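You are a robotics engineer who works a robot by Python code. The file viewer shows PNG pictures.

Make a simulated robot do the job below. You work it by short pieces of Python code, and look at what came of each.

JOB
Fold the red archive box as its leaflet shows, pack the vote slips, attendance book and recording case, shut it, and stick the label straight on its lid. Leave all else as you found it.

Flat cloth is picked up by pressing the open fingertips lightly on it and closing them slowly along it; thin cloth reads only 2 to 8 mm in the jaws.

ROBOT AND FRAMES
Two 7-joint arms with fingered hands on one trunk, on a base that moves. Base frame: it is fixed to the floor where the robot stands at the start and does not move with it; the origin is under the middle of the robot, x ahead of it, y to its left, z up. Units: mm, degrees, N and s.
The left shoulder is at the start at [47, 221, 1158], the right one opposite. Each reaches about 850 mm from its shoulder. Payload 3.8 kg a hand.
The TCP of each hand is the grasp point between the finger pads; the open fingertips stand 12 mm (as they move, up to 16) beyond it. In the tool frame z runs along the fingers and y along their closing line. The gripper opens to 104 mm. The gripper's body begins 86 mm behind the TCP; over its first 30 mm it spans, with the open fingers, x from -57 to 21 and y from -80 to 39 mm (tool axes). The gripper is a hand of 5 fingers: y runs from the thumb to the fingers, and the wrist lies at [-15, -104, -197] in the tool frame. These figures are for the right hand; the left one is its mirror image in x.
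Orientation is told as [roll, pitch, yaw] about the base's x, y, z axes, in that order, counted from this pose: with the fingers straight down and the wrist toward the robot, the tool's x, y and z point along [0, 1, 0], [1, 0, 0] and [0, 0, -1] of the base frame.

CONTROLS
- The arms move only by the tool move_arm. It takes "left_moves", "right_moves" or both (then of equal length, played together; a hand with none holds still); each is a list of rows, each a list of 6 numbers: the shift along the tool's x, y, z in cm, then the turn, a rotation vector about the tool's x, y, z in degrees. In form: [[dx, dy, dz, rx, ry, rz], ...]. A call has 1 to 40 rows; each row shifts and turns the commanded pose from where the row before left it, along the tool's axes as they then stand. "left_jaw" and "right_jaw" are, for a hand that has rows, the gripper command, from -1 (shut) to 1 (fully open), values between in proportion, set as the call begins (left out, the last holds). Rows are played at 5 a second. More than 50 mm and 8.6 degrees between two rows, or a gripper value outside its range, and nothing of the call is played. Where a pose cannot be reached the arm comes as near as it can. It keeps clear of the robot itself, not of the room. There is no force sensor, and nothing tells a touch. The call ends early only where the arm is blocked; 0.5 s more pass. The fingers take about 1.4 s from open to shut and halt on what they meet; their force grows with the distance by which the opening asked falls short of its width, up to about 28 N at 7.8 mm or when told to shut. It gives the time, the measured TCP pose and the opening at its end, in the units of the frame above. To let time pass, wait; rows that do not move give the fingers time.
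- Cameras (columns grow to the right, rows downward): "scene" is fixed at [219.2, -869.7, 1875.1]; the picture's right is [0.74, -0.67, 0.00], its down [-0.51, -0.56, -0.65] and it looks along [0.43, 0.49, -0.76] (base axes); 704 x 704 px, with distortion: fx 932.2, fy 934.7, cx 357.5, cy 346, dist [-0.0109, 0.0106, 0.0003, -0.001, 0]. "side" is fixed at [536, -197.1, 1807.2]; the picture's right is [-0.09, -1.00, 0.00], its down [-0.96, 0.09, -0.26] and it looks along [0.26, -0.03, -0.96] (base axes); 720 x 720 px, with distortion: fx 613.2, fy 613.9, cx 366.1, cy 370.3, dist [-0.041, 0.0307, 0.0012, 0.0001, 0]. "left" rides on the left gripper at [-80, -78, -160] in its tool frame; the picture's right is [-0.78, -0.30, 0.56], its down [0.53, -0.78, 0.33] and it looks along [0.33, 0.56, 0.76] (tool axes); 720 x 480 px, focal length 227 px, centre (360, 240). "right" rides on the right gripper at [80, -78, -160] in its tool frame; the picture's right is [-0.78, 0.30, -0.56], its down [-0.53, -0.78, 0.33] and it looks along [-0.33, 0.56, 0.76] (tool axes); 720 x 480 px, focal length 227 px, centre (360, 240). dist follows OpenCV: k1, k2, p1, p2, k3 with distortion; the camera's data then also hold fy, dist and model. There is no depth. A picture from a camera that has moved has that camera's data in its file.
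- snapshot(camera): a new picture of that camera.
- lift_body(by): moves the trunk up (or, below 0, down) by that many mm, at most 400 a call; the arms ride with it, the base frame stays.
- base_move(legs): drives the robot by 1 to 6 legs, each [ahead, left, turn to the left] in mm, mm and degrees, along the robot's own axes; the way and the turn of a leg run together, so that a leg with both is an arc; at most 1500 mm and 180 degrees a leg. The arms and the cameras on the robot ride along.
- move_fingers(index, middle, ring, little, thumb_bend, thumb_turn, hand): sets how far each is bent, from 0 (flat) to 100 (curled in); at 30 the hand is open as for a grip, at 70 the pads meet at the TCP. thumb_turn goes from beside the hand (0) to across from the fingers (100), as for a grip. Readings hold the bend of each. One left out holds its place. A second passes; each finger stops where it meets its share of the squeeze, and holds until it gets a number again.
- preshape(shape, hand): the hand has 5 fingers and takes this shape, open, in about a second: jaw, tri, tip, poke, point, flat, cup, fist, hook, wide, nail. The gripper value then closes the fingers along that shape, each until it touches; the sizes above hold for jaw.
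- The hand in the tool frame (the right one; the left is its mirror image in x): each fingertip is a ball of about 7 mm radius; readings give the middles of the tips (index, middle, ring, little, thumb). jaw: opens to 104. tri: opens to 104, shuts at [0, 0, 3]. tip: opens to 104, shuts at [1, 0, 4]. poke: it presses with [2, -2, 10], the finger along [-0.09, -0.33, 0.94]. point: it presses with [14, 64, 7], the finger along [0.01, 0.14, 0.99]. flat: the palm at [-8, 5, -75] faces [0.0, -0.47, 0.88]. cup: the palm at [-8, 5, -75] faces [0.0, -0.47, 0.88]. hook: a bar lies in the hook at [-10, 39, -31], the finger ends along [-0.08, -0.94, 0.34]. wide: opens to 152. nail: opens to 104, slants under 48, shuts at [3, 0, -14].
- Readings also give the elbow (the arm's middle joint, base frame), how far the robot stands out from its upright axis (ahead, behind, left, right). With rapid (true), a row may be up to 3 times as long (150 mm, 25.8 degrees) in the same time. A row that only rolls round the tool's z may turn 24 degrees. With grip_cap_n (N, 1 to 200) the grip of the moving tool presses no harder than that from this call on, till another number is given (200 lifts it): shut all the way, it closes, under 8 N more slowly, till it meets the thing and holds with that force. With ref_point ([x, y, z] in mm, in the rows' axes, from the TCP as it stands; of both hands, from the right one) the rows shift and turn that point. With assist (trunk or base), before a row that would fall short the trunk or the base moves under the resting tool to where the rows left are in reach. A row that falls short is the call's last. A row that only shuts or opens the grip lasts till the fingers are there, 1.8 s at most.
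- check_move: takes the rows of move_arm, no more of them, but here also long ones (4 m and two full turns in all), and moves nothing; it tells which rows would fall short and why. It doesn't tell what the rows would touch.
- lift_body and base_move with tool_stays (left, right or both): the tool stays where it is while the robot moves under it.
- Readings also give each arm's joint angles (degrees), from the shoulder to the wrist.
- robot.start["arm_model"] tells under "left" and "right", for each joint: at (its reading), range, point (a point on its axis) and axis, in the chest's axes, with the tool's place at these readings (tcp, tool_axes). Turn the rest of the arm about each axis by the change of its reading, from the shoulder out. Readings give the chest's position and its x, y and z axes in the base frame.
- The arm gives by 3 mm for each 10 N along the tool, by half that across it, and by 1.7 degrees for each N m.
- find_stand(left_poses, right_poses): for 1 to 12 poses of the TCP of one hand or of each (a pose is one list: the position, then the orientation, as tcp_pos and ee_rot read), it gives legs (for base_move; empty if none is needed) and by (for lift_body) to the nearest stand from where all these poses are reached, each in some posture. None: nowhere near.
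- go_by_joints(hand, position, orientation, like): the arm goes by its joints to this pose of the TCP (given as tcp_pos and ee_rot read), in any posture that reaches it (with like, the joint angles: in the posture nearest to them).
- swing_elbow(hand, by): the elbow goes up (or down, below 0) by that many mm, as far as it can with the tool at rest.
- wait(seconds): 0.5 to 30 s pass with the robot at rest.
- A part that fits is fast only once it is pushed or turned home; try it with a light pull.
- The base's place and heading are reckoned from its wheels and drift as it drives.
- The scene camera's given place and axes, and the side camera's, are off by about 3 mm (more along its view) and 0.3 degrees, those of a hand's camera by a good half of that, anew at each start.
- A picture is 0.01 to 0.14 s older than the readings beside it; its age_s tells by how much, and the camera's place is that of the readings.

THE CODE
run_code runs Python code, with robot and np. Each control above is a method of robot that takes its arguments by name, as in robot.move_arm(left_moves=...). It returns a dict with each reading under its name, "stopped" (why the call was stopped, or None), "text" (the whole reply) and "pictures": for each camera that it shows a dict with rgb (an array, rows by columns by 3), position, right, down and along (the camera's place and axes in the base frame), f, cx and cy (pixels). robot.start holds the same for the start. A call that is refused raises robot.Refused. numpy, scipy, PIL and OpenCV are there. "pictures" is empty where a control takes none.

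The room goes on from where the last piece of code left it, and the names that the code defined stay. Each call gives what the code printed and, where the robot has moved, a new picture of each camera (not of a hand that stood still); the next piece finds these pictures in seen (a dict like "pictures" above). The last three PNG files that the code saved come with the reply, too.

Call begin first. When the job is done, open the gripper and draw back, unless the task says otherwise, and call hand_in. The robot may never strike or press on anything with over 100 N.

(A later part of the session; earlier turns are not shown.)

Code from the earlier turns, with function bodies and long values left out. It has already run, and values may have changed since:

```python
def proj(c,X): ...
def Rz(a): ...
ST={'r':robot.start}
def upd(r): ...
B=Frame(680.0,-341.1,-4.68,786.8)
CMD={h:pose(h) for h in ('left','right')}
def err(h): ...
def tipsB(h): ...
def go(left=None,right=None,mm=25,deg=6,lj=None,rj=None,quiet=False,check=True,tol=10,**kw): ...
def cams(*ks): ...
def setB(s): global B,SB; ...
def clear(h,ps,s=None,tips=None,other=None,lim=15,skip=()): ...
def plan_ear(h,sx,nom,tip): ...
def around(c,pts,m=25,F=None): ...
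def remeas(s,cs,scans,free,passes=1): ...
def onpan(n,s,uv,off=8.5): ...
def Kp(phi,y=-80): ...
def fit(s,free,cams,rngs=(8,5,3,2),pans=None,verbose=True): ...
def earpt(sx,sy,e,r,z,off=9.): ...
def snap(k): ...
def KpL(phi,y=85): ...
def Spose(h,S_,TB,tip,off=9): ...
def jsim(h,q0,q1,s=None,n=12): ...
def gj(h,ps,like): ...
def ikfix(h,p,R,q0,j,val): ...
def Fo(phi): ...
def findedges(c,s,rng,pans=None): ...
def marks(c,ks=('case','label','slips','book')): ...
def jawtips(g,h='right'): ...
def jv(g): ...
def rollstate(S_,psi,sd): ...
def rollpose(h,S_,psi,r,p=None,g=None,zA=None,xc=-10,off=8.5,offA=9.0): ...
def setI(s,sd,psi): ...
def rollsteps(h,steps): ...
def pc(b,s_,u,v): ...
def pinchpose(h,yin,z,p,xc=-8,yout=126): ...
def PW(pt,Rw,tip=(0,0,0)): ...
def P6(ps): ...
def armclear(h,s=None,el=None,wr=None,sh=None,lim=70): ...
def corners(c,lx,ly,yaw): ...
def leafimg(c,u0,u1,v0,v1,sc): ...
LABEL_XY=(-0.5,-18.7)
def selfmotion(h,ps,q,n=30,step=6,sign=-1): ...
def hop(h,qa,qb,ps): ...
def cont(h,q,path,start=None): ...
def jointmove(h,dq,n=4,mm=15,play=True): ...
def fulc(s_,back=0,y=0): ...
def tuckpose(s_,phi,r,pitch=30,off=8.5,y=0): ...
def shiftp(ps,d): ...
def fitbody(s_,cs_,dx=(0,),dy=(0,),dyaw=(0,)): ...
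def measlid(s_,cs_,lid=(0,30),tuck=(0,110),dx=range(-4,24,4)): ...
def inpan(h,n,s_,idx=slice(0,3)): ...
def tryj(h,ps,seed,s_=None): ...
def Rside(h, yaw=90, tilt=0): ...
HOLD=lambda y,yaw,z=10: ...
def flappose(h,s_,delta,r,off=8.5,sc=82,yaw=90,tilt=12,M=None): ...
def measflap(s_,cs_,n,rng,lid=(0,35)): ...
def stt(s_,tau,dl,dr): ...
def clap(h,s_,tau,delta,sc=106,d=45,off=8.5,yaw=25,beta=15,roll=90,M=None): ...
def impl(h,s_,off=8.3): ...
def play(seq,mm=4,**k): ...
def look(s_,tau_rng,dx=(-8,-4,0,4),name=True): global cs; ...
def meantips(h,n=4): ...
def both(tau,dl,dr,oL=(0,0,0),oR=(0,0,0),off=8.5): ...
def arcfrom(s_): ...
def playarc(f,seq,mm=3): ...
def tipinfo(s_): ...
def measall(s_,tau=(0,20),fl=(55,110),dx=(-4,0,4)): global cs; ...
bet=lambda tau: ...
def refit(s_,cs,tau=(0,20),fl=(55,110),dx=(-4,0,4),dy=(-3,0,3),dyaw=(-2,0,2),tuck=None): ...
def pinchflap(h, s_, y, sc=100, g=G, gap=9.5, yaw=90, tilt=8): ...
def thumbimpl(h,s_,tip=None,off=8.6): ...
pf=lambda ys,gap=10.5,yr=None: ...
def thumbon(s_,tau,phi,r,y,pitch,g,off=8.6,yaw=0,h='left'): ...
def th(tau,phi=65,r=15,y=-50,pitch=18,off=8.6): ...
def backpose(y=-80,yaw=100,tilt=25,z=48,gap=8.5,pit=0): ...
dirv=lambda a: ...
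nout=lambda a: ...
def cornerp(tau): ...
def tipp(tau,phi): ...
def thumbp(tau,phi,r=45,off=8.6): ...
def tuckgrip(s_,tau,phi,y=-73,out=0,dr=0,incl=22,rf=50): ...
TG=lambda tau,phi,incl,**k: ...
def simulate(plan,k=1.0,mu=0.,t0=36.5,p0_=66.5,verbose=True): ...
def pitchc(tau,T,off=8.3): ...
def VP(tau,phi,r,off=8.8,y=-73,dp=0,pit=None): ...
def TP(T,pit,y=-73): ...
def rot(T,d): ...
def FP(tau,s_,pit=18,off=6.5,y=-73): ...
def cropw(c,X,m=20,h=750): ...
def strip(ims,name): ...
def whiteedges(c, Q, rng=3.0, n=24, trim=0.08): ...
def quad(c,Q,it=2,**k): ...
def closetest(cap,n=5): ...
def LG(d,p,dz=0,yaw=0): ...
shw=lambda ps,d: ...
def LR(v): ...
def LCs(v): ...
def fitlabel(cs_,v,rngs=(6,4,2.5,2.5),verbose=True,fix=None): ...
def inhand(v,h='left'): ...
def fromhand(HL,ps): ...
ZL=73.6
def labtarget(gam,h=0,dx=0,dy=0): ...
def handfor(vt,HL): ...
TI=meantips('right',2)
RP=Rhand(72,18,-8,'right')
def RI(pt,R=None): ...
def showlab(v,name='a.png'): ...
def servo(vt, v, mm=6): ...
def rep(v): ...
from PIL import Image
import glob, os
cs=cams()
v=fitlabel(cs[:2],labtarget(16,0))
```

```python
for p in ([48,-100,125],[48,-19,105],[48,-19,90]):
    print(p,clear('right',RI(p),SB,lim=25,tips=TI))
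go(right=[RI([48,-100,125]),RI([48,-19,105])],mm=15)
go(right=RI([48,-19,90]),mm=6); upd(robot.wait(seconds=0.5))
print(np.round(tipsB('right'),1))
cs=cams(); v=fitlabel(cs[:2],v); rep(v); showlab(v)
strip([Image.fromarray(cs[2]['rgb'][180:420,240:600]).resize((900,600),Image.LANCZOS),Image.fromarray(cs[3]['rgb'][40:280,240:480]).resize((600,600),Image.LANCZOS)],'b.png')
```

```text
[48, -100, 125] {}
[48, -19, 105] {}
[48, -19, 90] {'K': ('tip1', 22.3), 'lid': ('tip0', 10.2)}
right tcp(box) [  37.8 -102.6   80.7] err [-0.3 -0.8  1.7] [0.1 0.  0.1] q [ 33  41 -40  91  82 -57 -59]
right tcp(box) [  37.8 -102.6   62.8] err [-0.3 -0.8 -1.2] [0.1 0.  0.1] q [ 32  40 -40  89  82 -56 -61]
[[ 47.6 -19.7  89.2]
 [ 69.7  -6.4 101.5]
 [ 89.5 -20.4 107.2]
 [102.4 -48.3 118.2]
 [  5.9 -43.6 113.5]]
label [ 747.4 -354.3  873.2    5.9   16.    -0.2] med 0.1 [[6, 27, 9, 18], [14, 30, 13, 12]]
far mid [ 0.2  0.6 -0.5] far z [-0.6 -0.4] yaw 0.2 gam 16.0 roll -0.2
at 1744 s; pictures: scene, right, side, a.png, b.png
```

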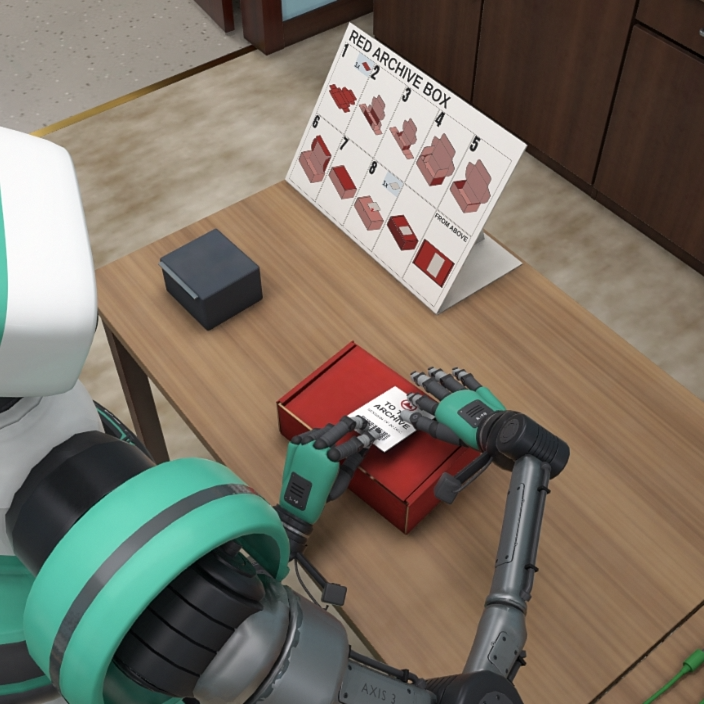

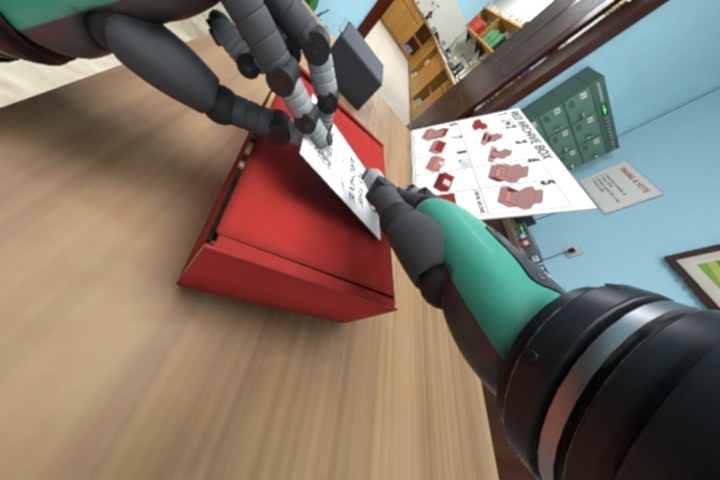

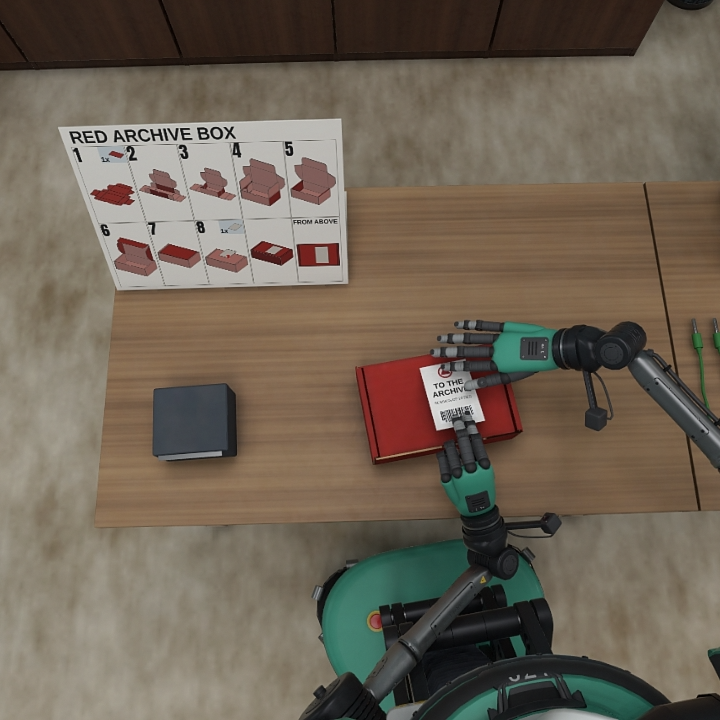

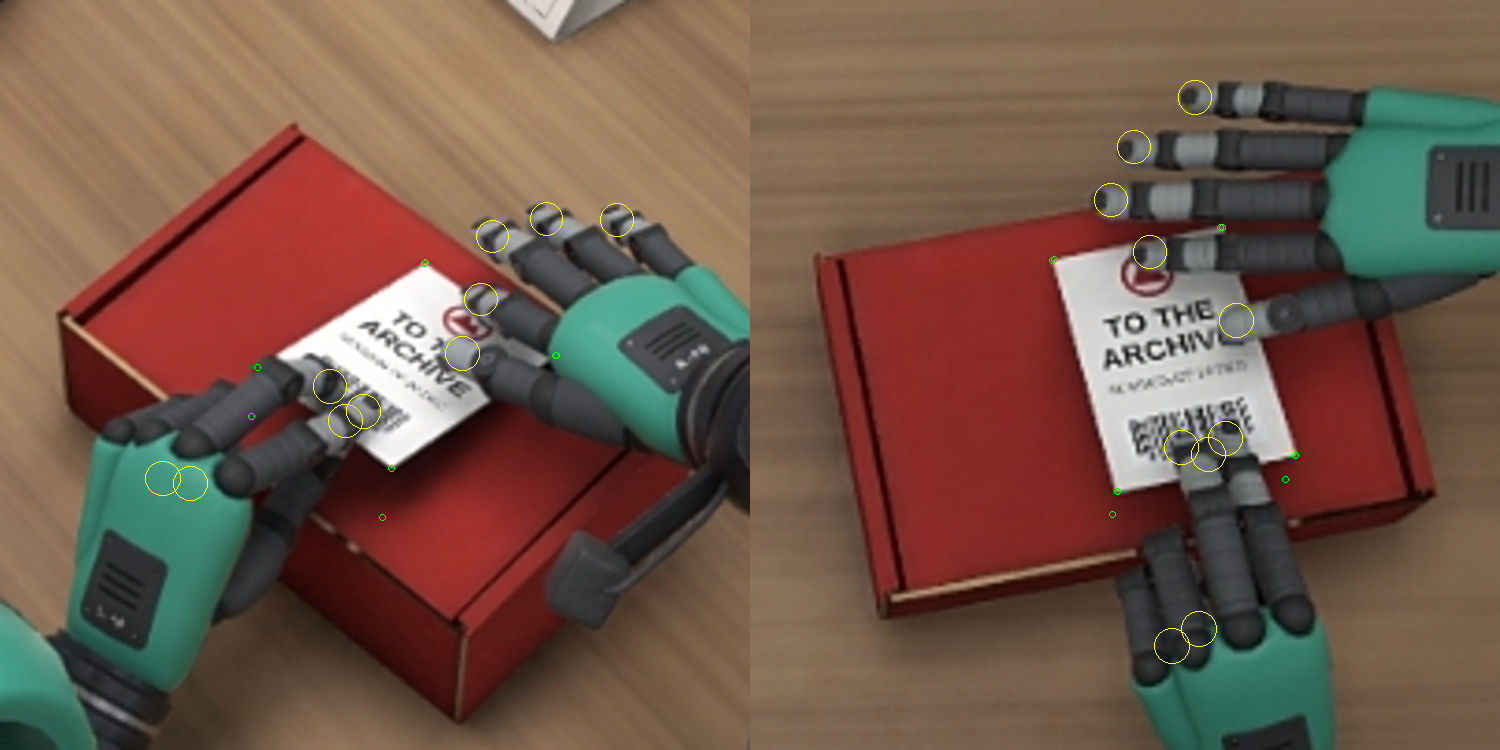

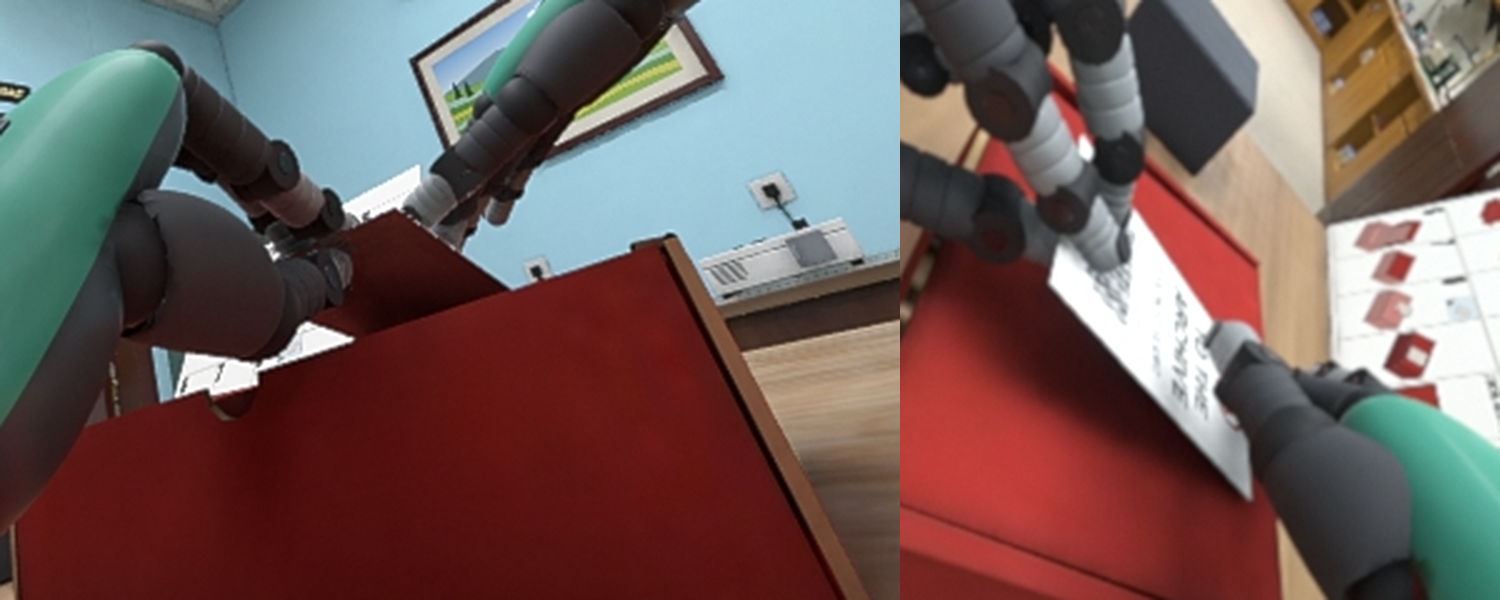

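```python
for z in (85,82,79.5):
    go(right=RI([47,-18.5,z]),mm=3,quiet=True); upd(robot.wait(seconds=0.5))
    print(z,np.round(tipsB('right')[0],1),err('right')[0],{k:ST['r'][k] for k in ST['r'] if 'right' in k and ('bend' in k or 'finger' in k) and 'tip' not in k})
cs=cams(); v=fitlabel(cs[:2],v); rep(v); showlab(v)
strip([Image.fromarray(cs[2]['rgb'][180:420,240:600]).resize((900,600),Image.LANCZOS),Image.fromarray(cs[3]['rgb'][40:280,240:480]).resize((600,600),Image.LANCZOS)],'b.png')
```

```text
85 [ 46.3 -19.2  83.7] [-0.6 -0.7 -1.4] {'right_finger_gap': 39.0, 'right_bend': [10.0, 0.0, 0.0, 0.0, 70.0, 0.0]}
82 [ 46.4 -17.5  81.9] [-0.5  1.  -0.4] {'right_finger_gap': 39.1, 'right_bend': [10.0, 0.0, 0.0, 0.0, 70.0, 0.0]}
79.5 [ 45.6 -17.4  79.3] [-0.8  1.4  0.4] {'right_finger_gap': 38.7, 'right_bend': [10.0, 0.0, 0.0, 0.0, 70.0, 0.0]}
label [ 747.1 -354.1  872.9    5.7   16.4    0.9] med 0.1 [[6, 28, 9, 13], [13, 30, 11, 11]]
far mid [-0.2  0.6 -1.2] far z [-0.6 -1.8] yaw 0.0 gam 16.4 roll 0.9
at 1748 s; pictures: scene, right, side, a.png, b.png
```

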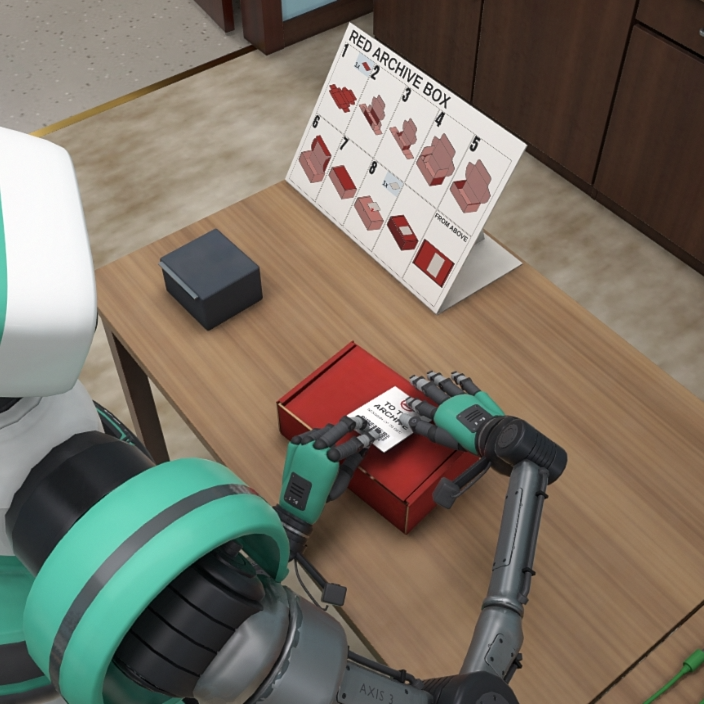

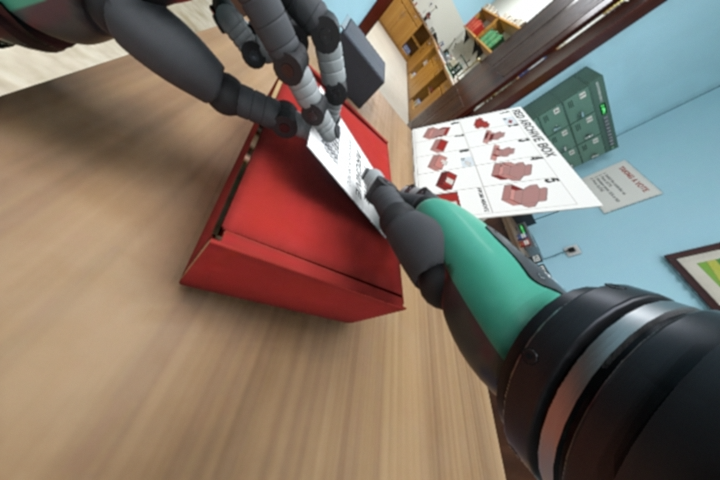

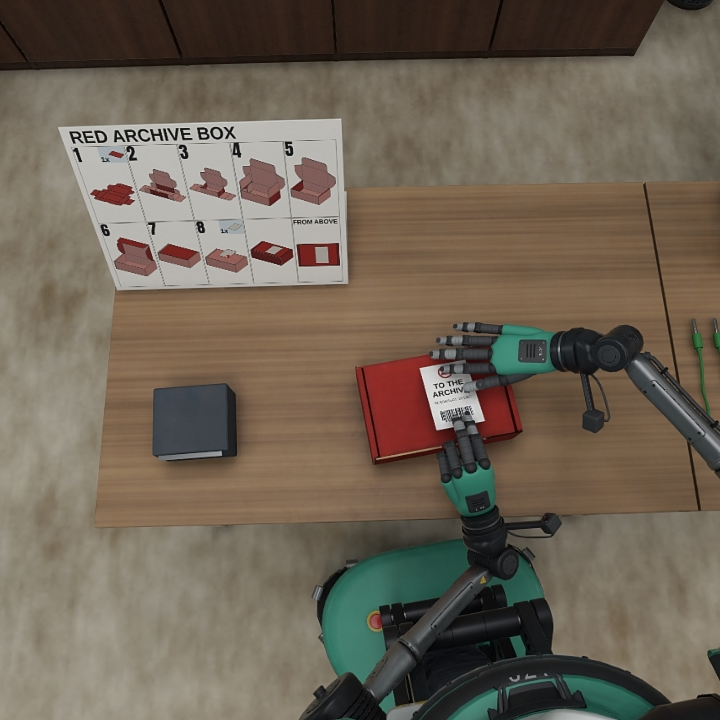

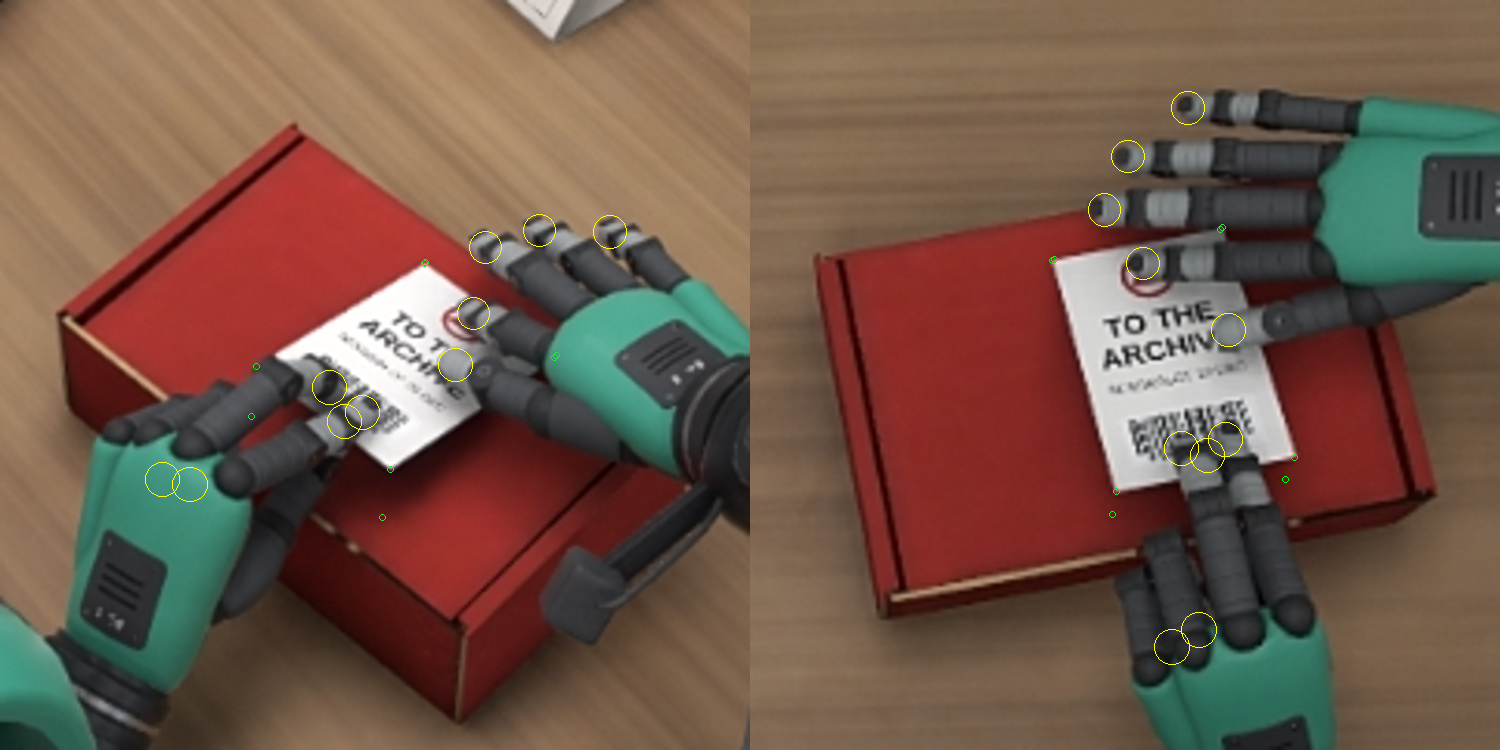

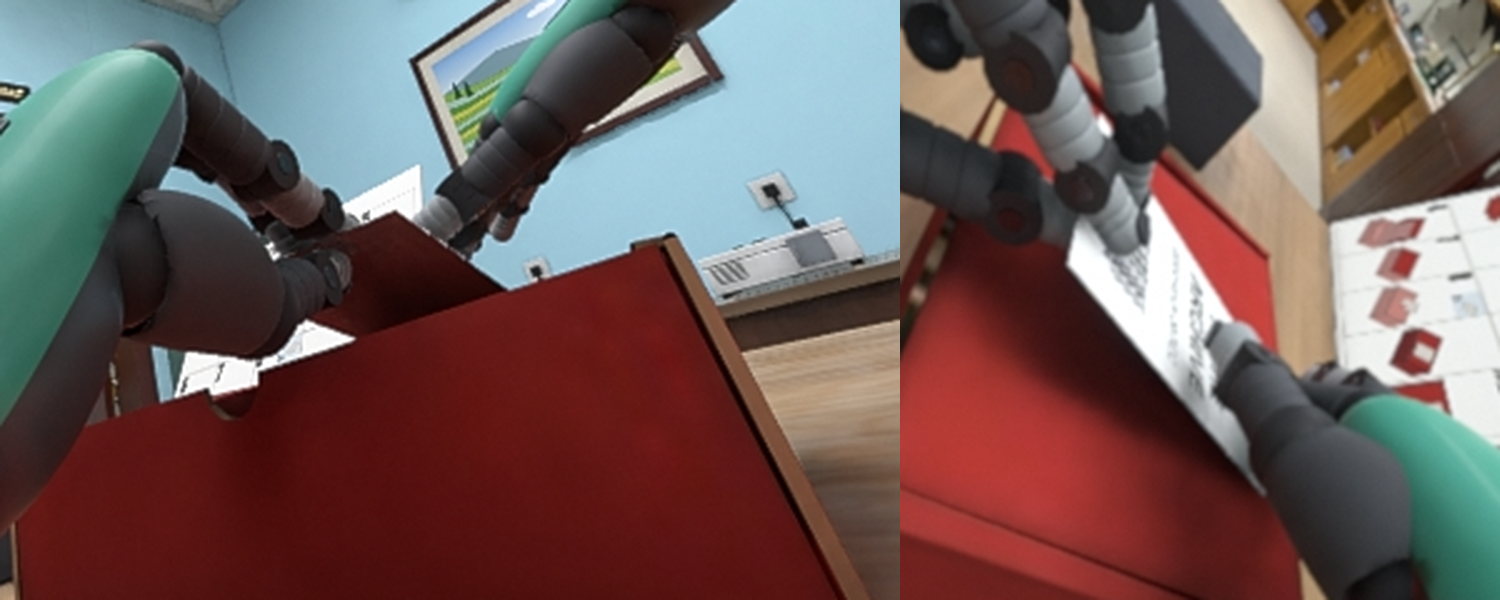

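```python
print(ST['r']['left_bend'])
go(right=RI([47,-18.5,77.5]),mm=3,quiet=True)
r=upd(robot.move_fingers(index=50,middle=50,hand='left')); upd(robot.wait(seconds=0.5))
print(ST['r']['left_bend'],ST['r']['right_bend']); print(np.round(tipsB('left'),1)); print(np.round(tipsB('right')[0],1))
cs=cams(); v=fitlabel(cs[:2],v); rep(v); showlab(v)
strip([Image.fromarray(cs[2]['rgb'][180:420,240:600]).resize((900,600),Image.LANCZOS),Image.fromarray(cs[3]['rgb'][40:280,240:480]).resize((600,600),Image.LANCZOS)],'b.png')
```

```text
[69.0, 70.0, 100.0, 100.0, 70.0, 100.0]
[58.0, 59.0, 100.0, 100.0, 72.0, 100.0] [10.0, 0.0, 0.0, 0.0, 70.0, 0.0]
[[ -36.1  -27.3  117.2]
 [ -39.    -9.5  121.5]
 [-113.5   -0.7  104. ]
 [-118.     9.4  100.5]
 [ -42.7  -21.9   95.6]]
[ 50.3 -19.8  77.2]
label [ 744.  -354.9  874.7    7.    18.5    0.8] med 0.09 [[8, 19, 12, 13], [12, 30, 12, 11]]
far mid [-4.   1.3 -1.4] far z [-0.9 -1.8] yaw 1.3 gam 18.5 roll 0.8
at 1751 s; pictures: scene, right, left, side, a.png, b.png
```

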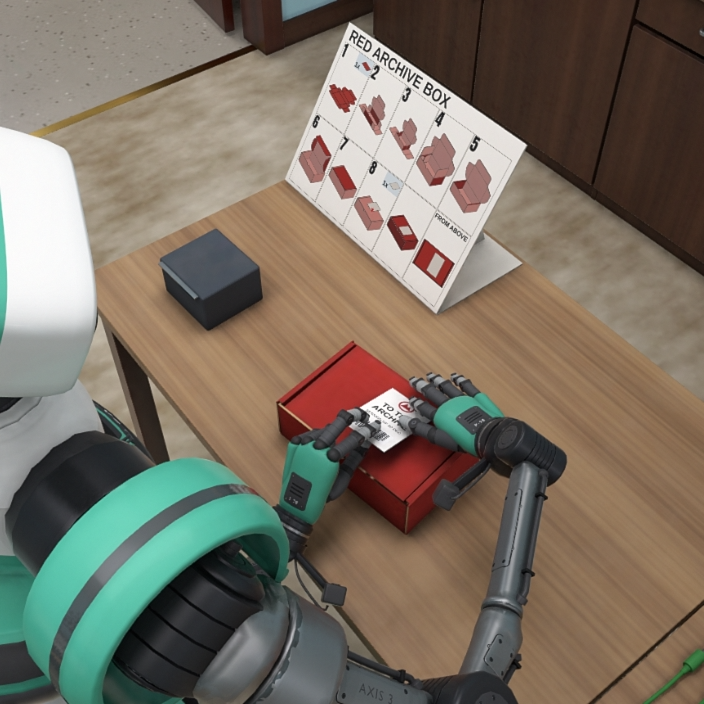

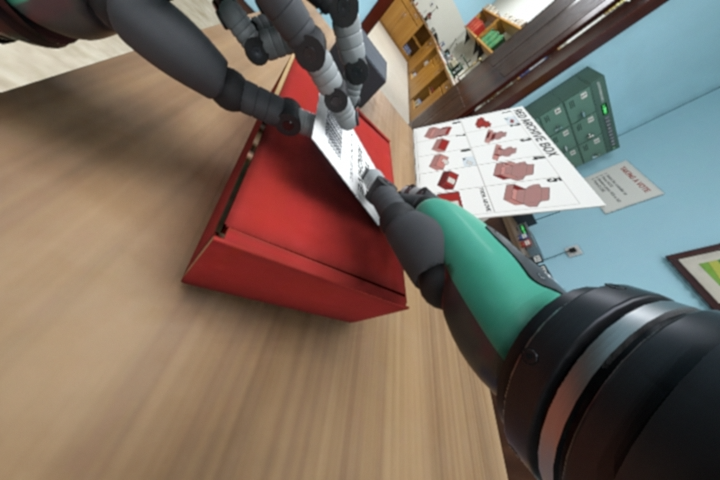

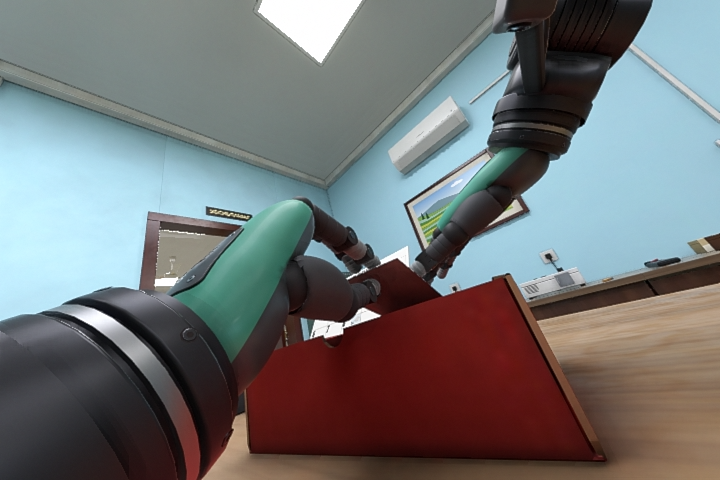

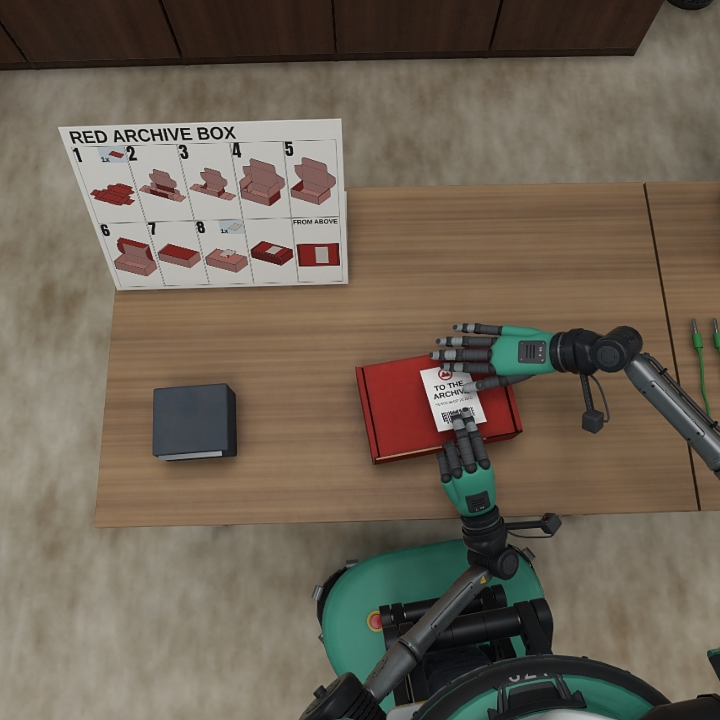

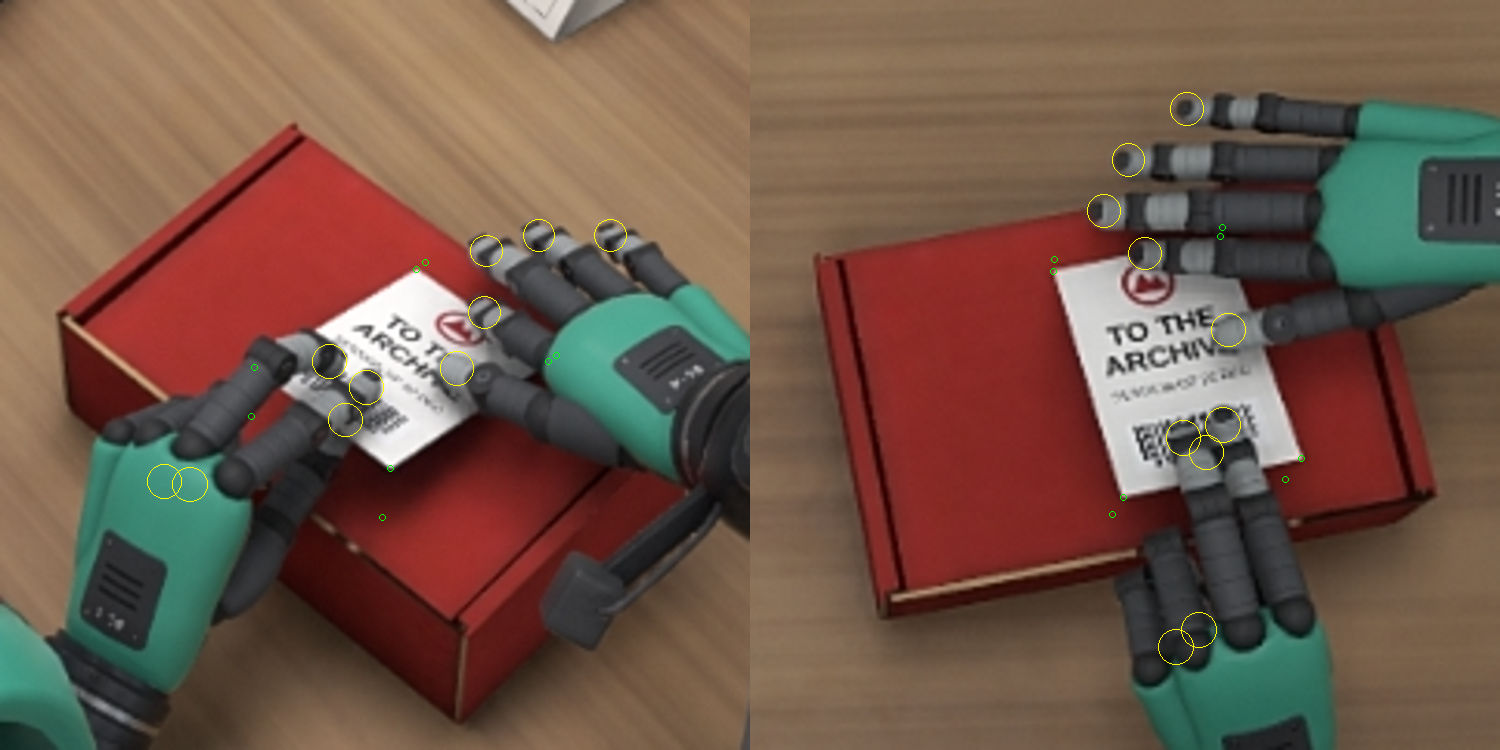

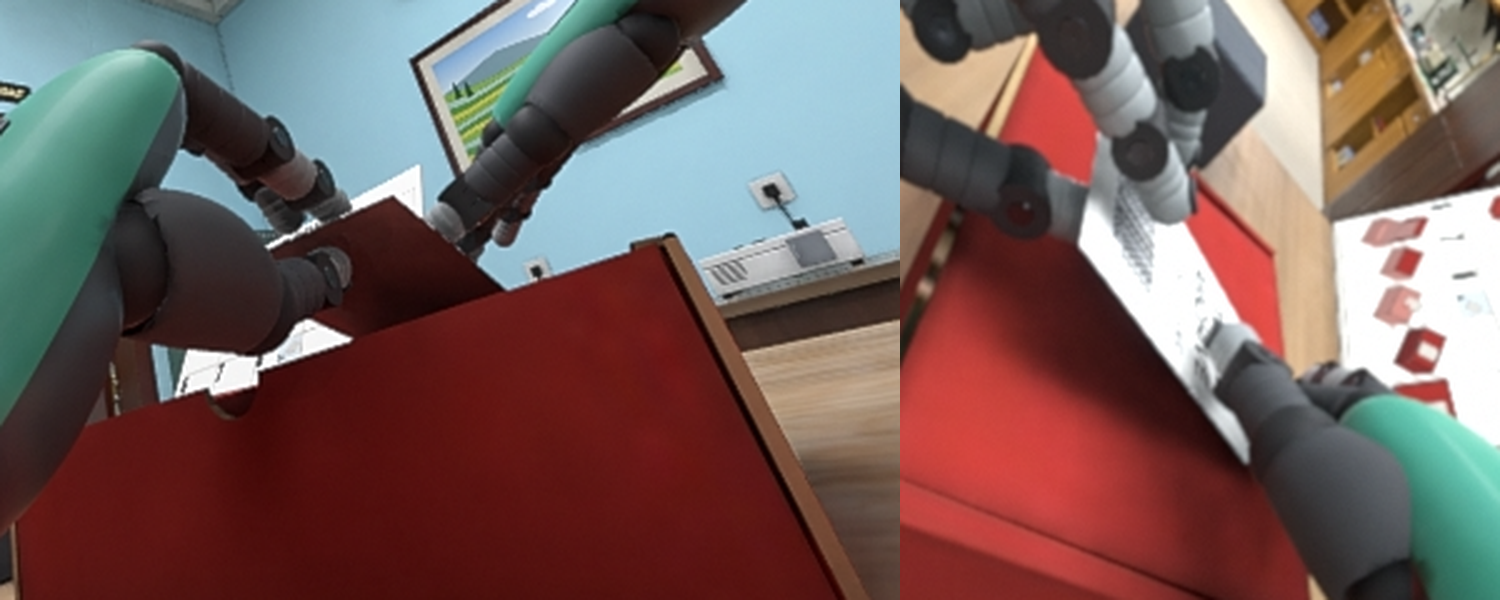

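```python
go(right=[RI([47,-18.5,83]),RI([44,-18.5,96])],mm=3); upd(robot.wait(seconds=0.5))
cs=cams(); v=fitlabel(cs[:2],v); rep(v); showlab(v)
print(ST['r']['left_bend']); print(np.round(tipsB('left'),1))
p,R=CMD['left']; Rb=Rz(-SB['yaw'])@R
print('tool axes in box',np.round(Rb,2))
TL=meantips('left'); print(np.round(TL,1))
strip([Image.fromarray(cs[2]['rgb'][180:420,240:600]).resize((900,600),Image.LANCZOS),Image.fromarray(cs[3]['rgb'][40:280,240:480]).resize((600,600),Image.LANCZOS)],'b.png')
```

```text
right tcp(box) [  34.  -102.3   69.1] err [-0.1 -1.  -0.9] [-0.  0. -0.] q [ 32  40 -40  91  82 -56 -60]
label [ 743.8 -349.2  878.    23.2   19.4   -4.3] med 0.43 [[9, 14, 6, 5], [0, 4, 6, 0]]
far mid [-6.5 21.9  1.1] far z [-1.5  3.7] yaw 17.5 gam 19.4 roll -4.3
[58.0, 50.0, 100.0, 100.0, 73.0, 100.0]
[[ -35.5  -23.   116.7]
 [ -37.1   -5.3  131.3]
 [-113.3   -0.8  103.9]
 [-117.9    9.3  100.4]
 [ -42.5  -22.1   95.5]]
tool axes in box [[-0.1  0.1  1. ]
 [ 1.   0.2  0. ]
 [-0.1  1.  -0.1]]
[[ -5.   15.3   6.9]
 [ 10.6  32.9   4.2]
 [ 24.5  -3.8 -66.8]
 [ 35.3  -6.2 -70.3]
 [ -0.1  -5.5   3.4]]
at 1755 s; pictures: scene, right, side, a.png, b.png
```

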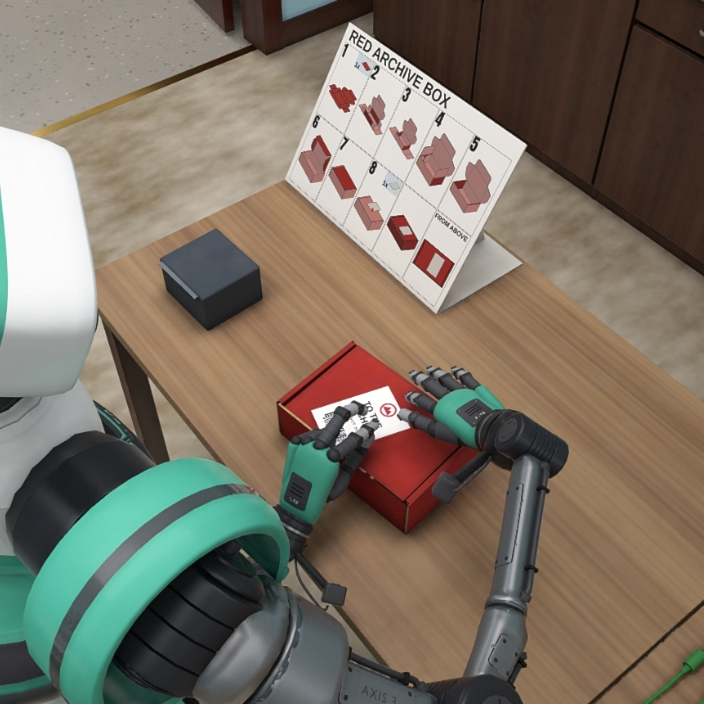

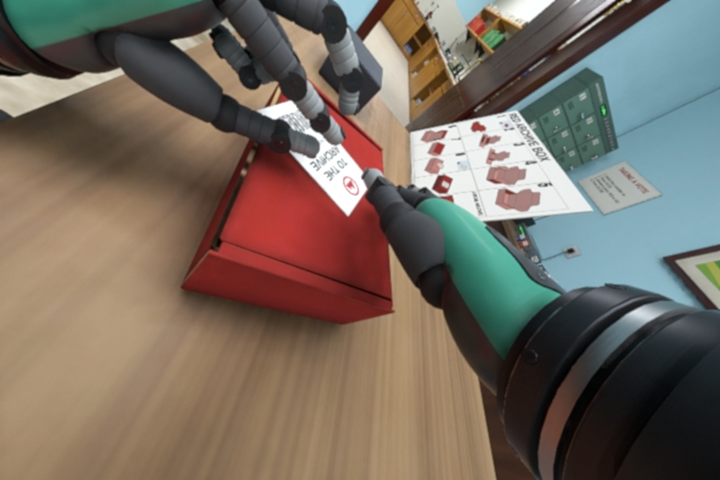

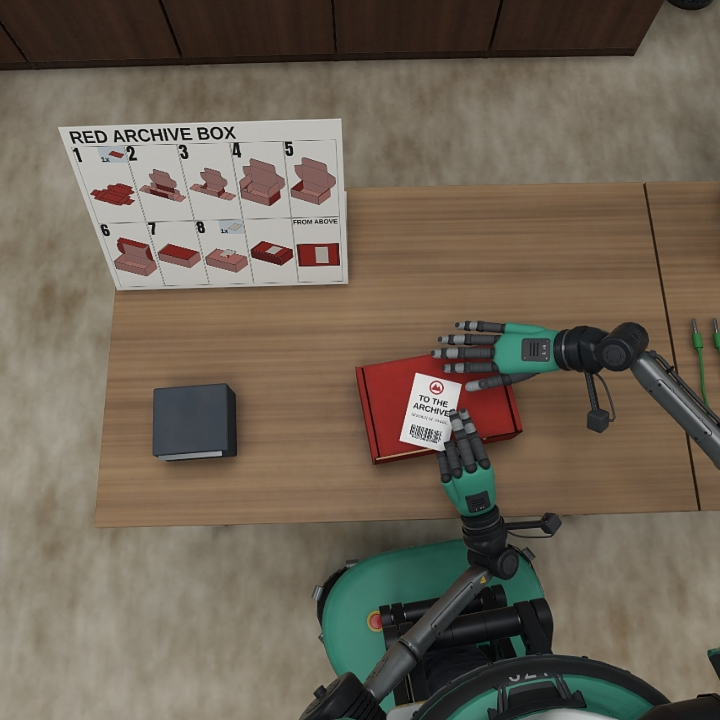

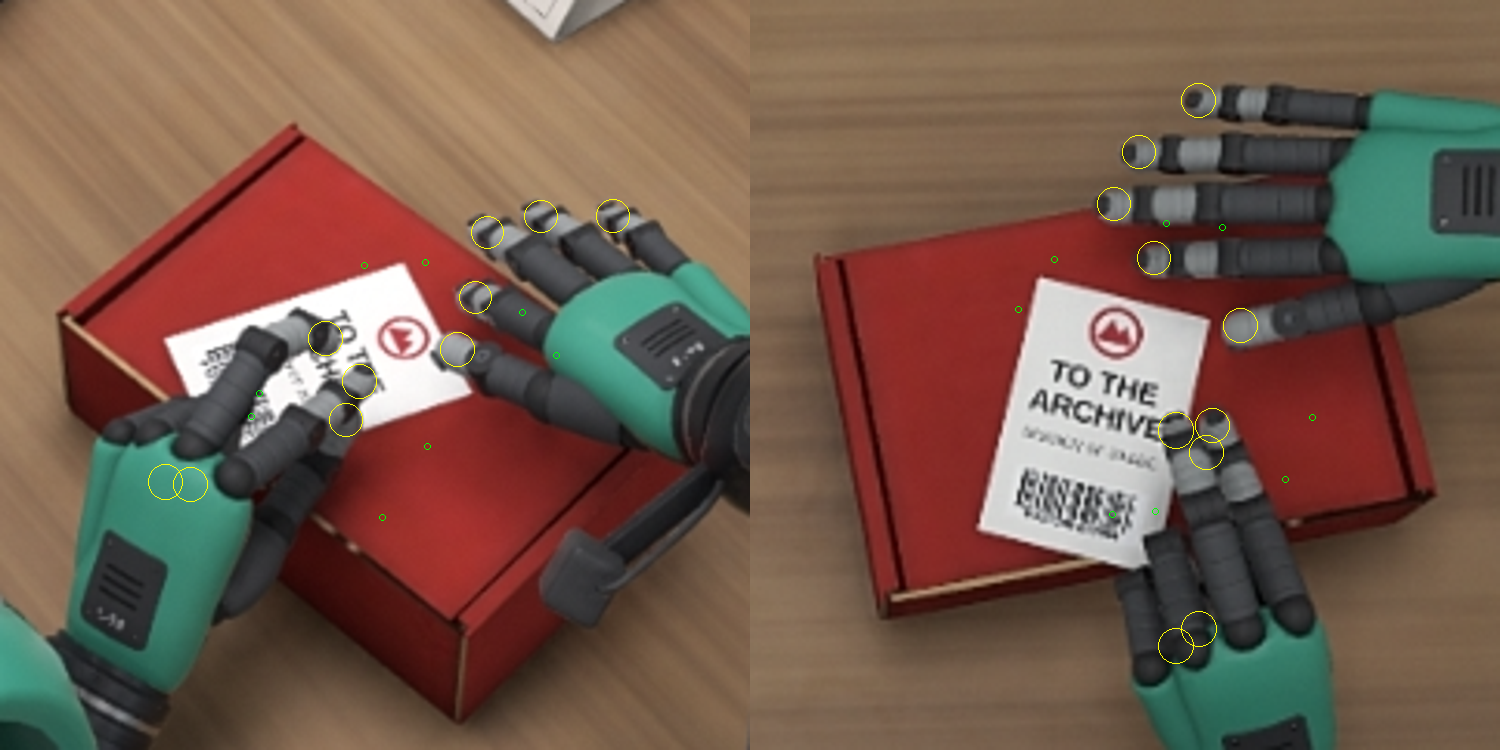

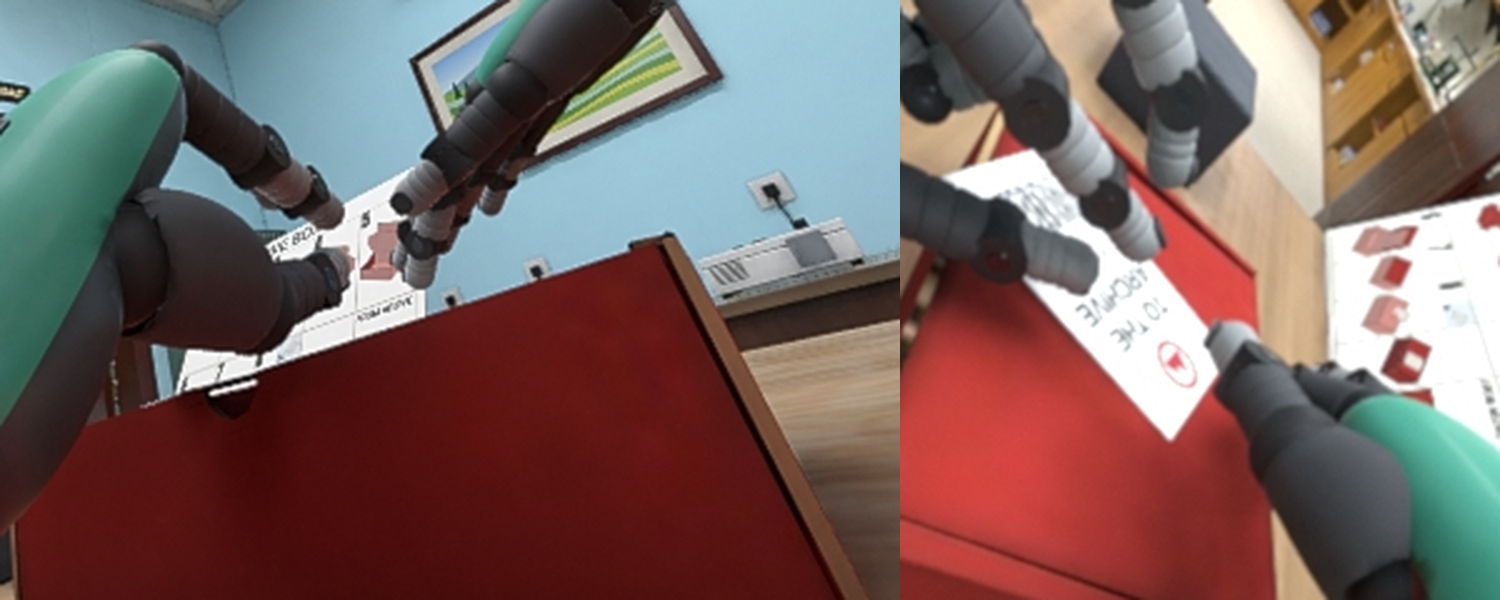

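```python
g=np.r_[B.w([-17,20,ZL]),SB['yaw']-24,-1,0]
# corner guesses from the side picture
def backp(c,uv,z):
    from scipy.optimize import least_squares
    r=least_squares(lambda xy: proj(c,B.w([xy[0],xy[1],z])[None])[0]-np.array(uv),[0,0]); return r.x
Cg=np.array([backp(cs[1],uv,ZL) for uv in [(400,441),(416,373),(461,383)]]); print(np.round(Cg,1))
d=Cg[1]-Cg[0]; ctr=(Cg[0]+Cg[2])/2
g=np.r_[B.w([ctr[0],ctr[1],ZL-1]),SB['yaw']+np.degrees(np.arctan2(d[1],d[0])),-1,0]; print(g)
cs=cams(); v=fitlabel(cs[:2],g); print(np.round(B.l(LCs(v)),1),np.round(B.l(v[:3]),1),v[3]-SB['yaw']); showlab(v)
```

```text
[[-54.1  74.1]
 [ 48.1  26.2]
 [ 18.  -40.9]]
[ 724.1 -321.6  857.1  -19.4   -1.     0. ]
label [ 724.7 -321.   856.3  -19.8   -0.3    1.6] med 0.1 [[13, 30, 23, 13], [29, 30, 30, 11]]
[[-84.6   7.6  70.4]
 [-52.2  75.4  72.5]
 [ 49.8  26.6  73.1]
 [ 17.5 -41.1  71.1]] [-17.4  17.1  71.8] -25.53122842858771
at 1755 s; pictures: a.png
```

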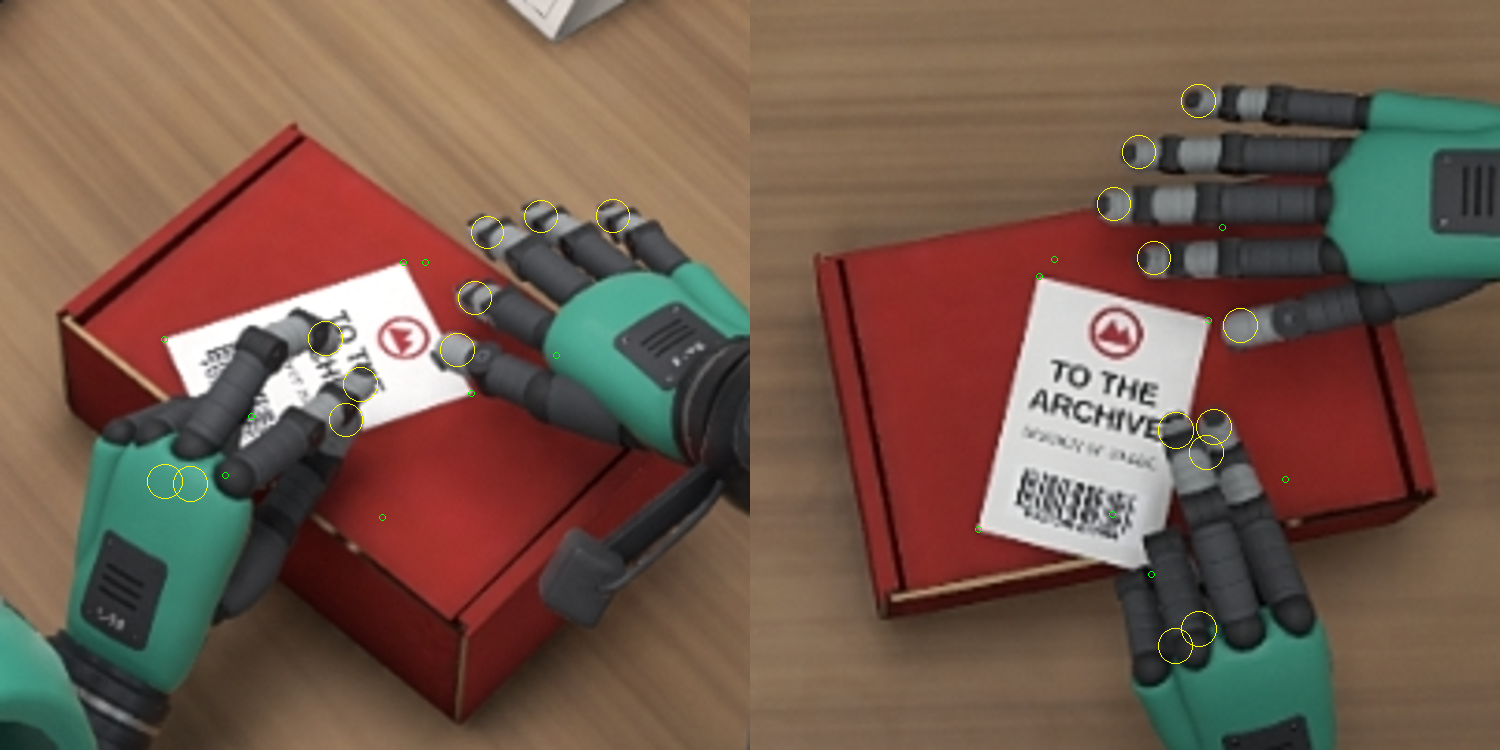

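```python
l1=shiftp(CMD['left'],[0,0,30]); l2=shiftp(CMD['left'],[-70,0,45])
print(clear('left',l1,SB,lim=20),clear('left',l2,SB,lim=20))
go(right=RI([44,-140,130]),mm=15)
go(left=[l1,l2],mm=12); upd(robot.wait(seconds=0.5))
def labrep(v):
    c=B.l(v[:3]); print('centre',np.round(c,1),'off',np.round(c[:2]-LABEL_XY,1),'yaw',round(v[3]-SB['yaw'],1),'pitch/roll',np.round(v[4:],1))
cs=cams(); v=fitlabel(cs[:2],v); labrep(v); print(np.round(B.l(LCs(v)),1)); showlab(v)
strip([Image.fromarray(cs[2]['rgb']),Image.fromarray(cs[3]['rgb'])],'b.png')
print(SB); print(np.round(RP,2)); print(np.round(TI,1))
```

```text
{} {}
right tcp(box) [  33.2 -222.6  101.8] err [-1.   0.2 -2.2] [ 0.1  0.  -0. ] q [ 30  52 -31  88  97 -64 -73]
left tcp(box) [-114.8  -22.3  147.2] err [ 0.1  0.4 -0.7] [-0.1 -0.   0.6] q [   8   10  -77   88 -112  -92  112]
label [ 724.6 -321.3  856.7  -19.7   -0.1    1.5] med 0.1 [[8, 30, 30, 28], [30, 30, 30, 30]]
centre [-17.5  16.8  72.2] off [-17.   35.5] yaw -25.4 pitch/roll [-0.1  1.5]
[[-84.7   7.2  71.1]
 [-52.5  75.   73.1]
 [ 49.7  26.5  73.4]
 [ 17.5 -41.3  71.4]]
{'x': np.float64(743.7486870879549), 'y': np.float64(-336.2824838249955), 'yaw': np.float64(5.708224404406009), 'z': 784.5, 'F': np.float64(89.7588136712049), 'K': 90.0, 'lid': 91, 'dR': 91, 'eKR': 90, 'eFR': 90, 'eKL': 90, 'eFL': 90, 'SL': np.float64(88.57020866123095), 'IL': 90, 'SR': np.float64(89.38676188970737), 'rR': 90, 'IR': 90, 'rL': 90, 'tuck': 90, 'dL': 92}
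[[ 0.2 -1.  -0.2]
 [ 1.   0.3 -0.1]
 [ 0.2 -0.1  1. ]]
[[  9.1  85.9 -13. ]
 [-10.2 106.  -19.5]
 [-33.5  98.4 -23.5]
 [-54.7  76.7 -35.7]
 [ 39.4  57.2 -47. ]]
at 1762 s; pictures: scene, right, left, side, a.png, b.png
```

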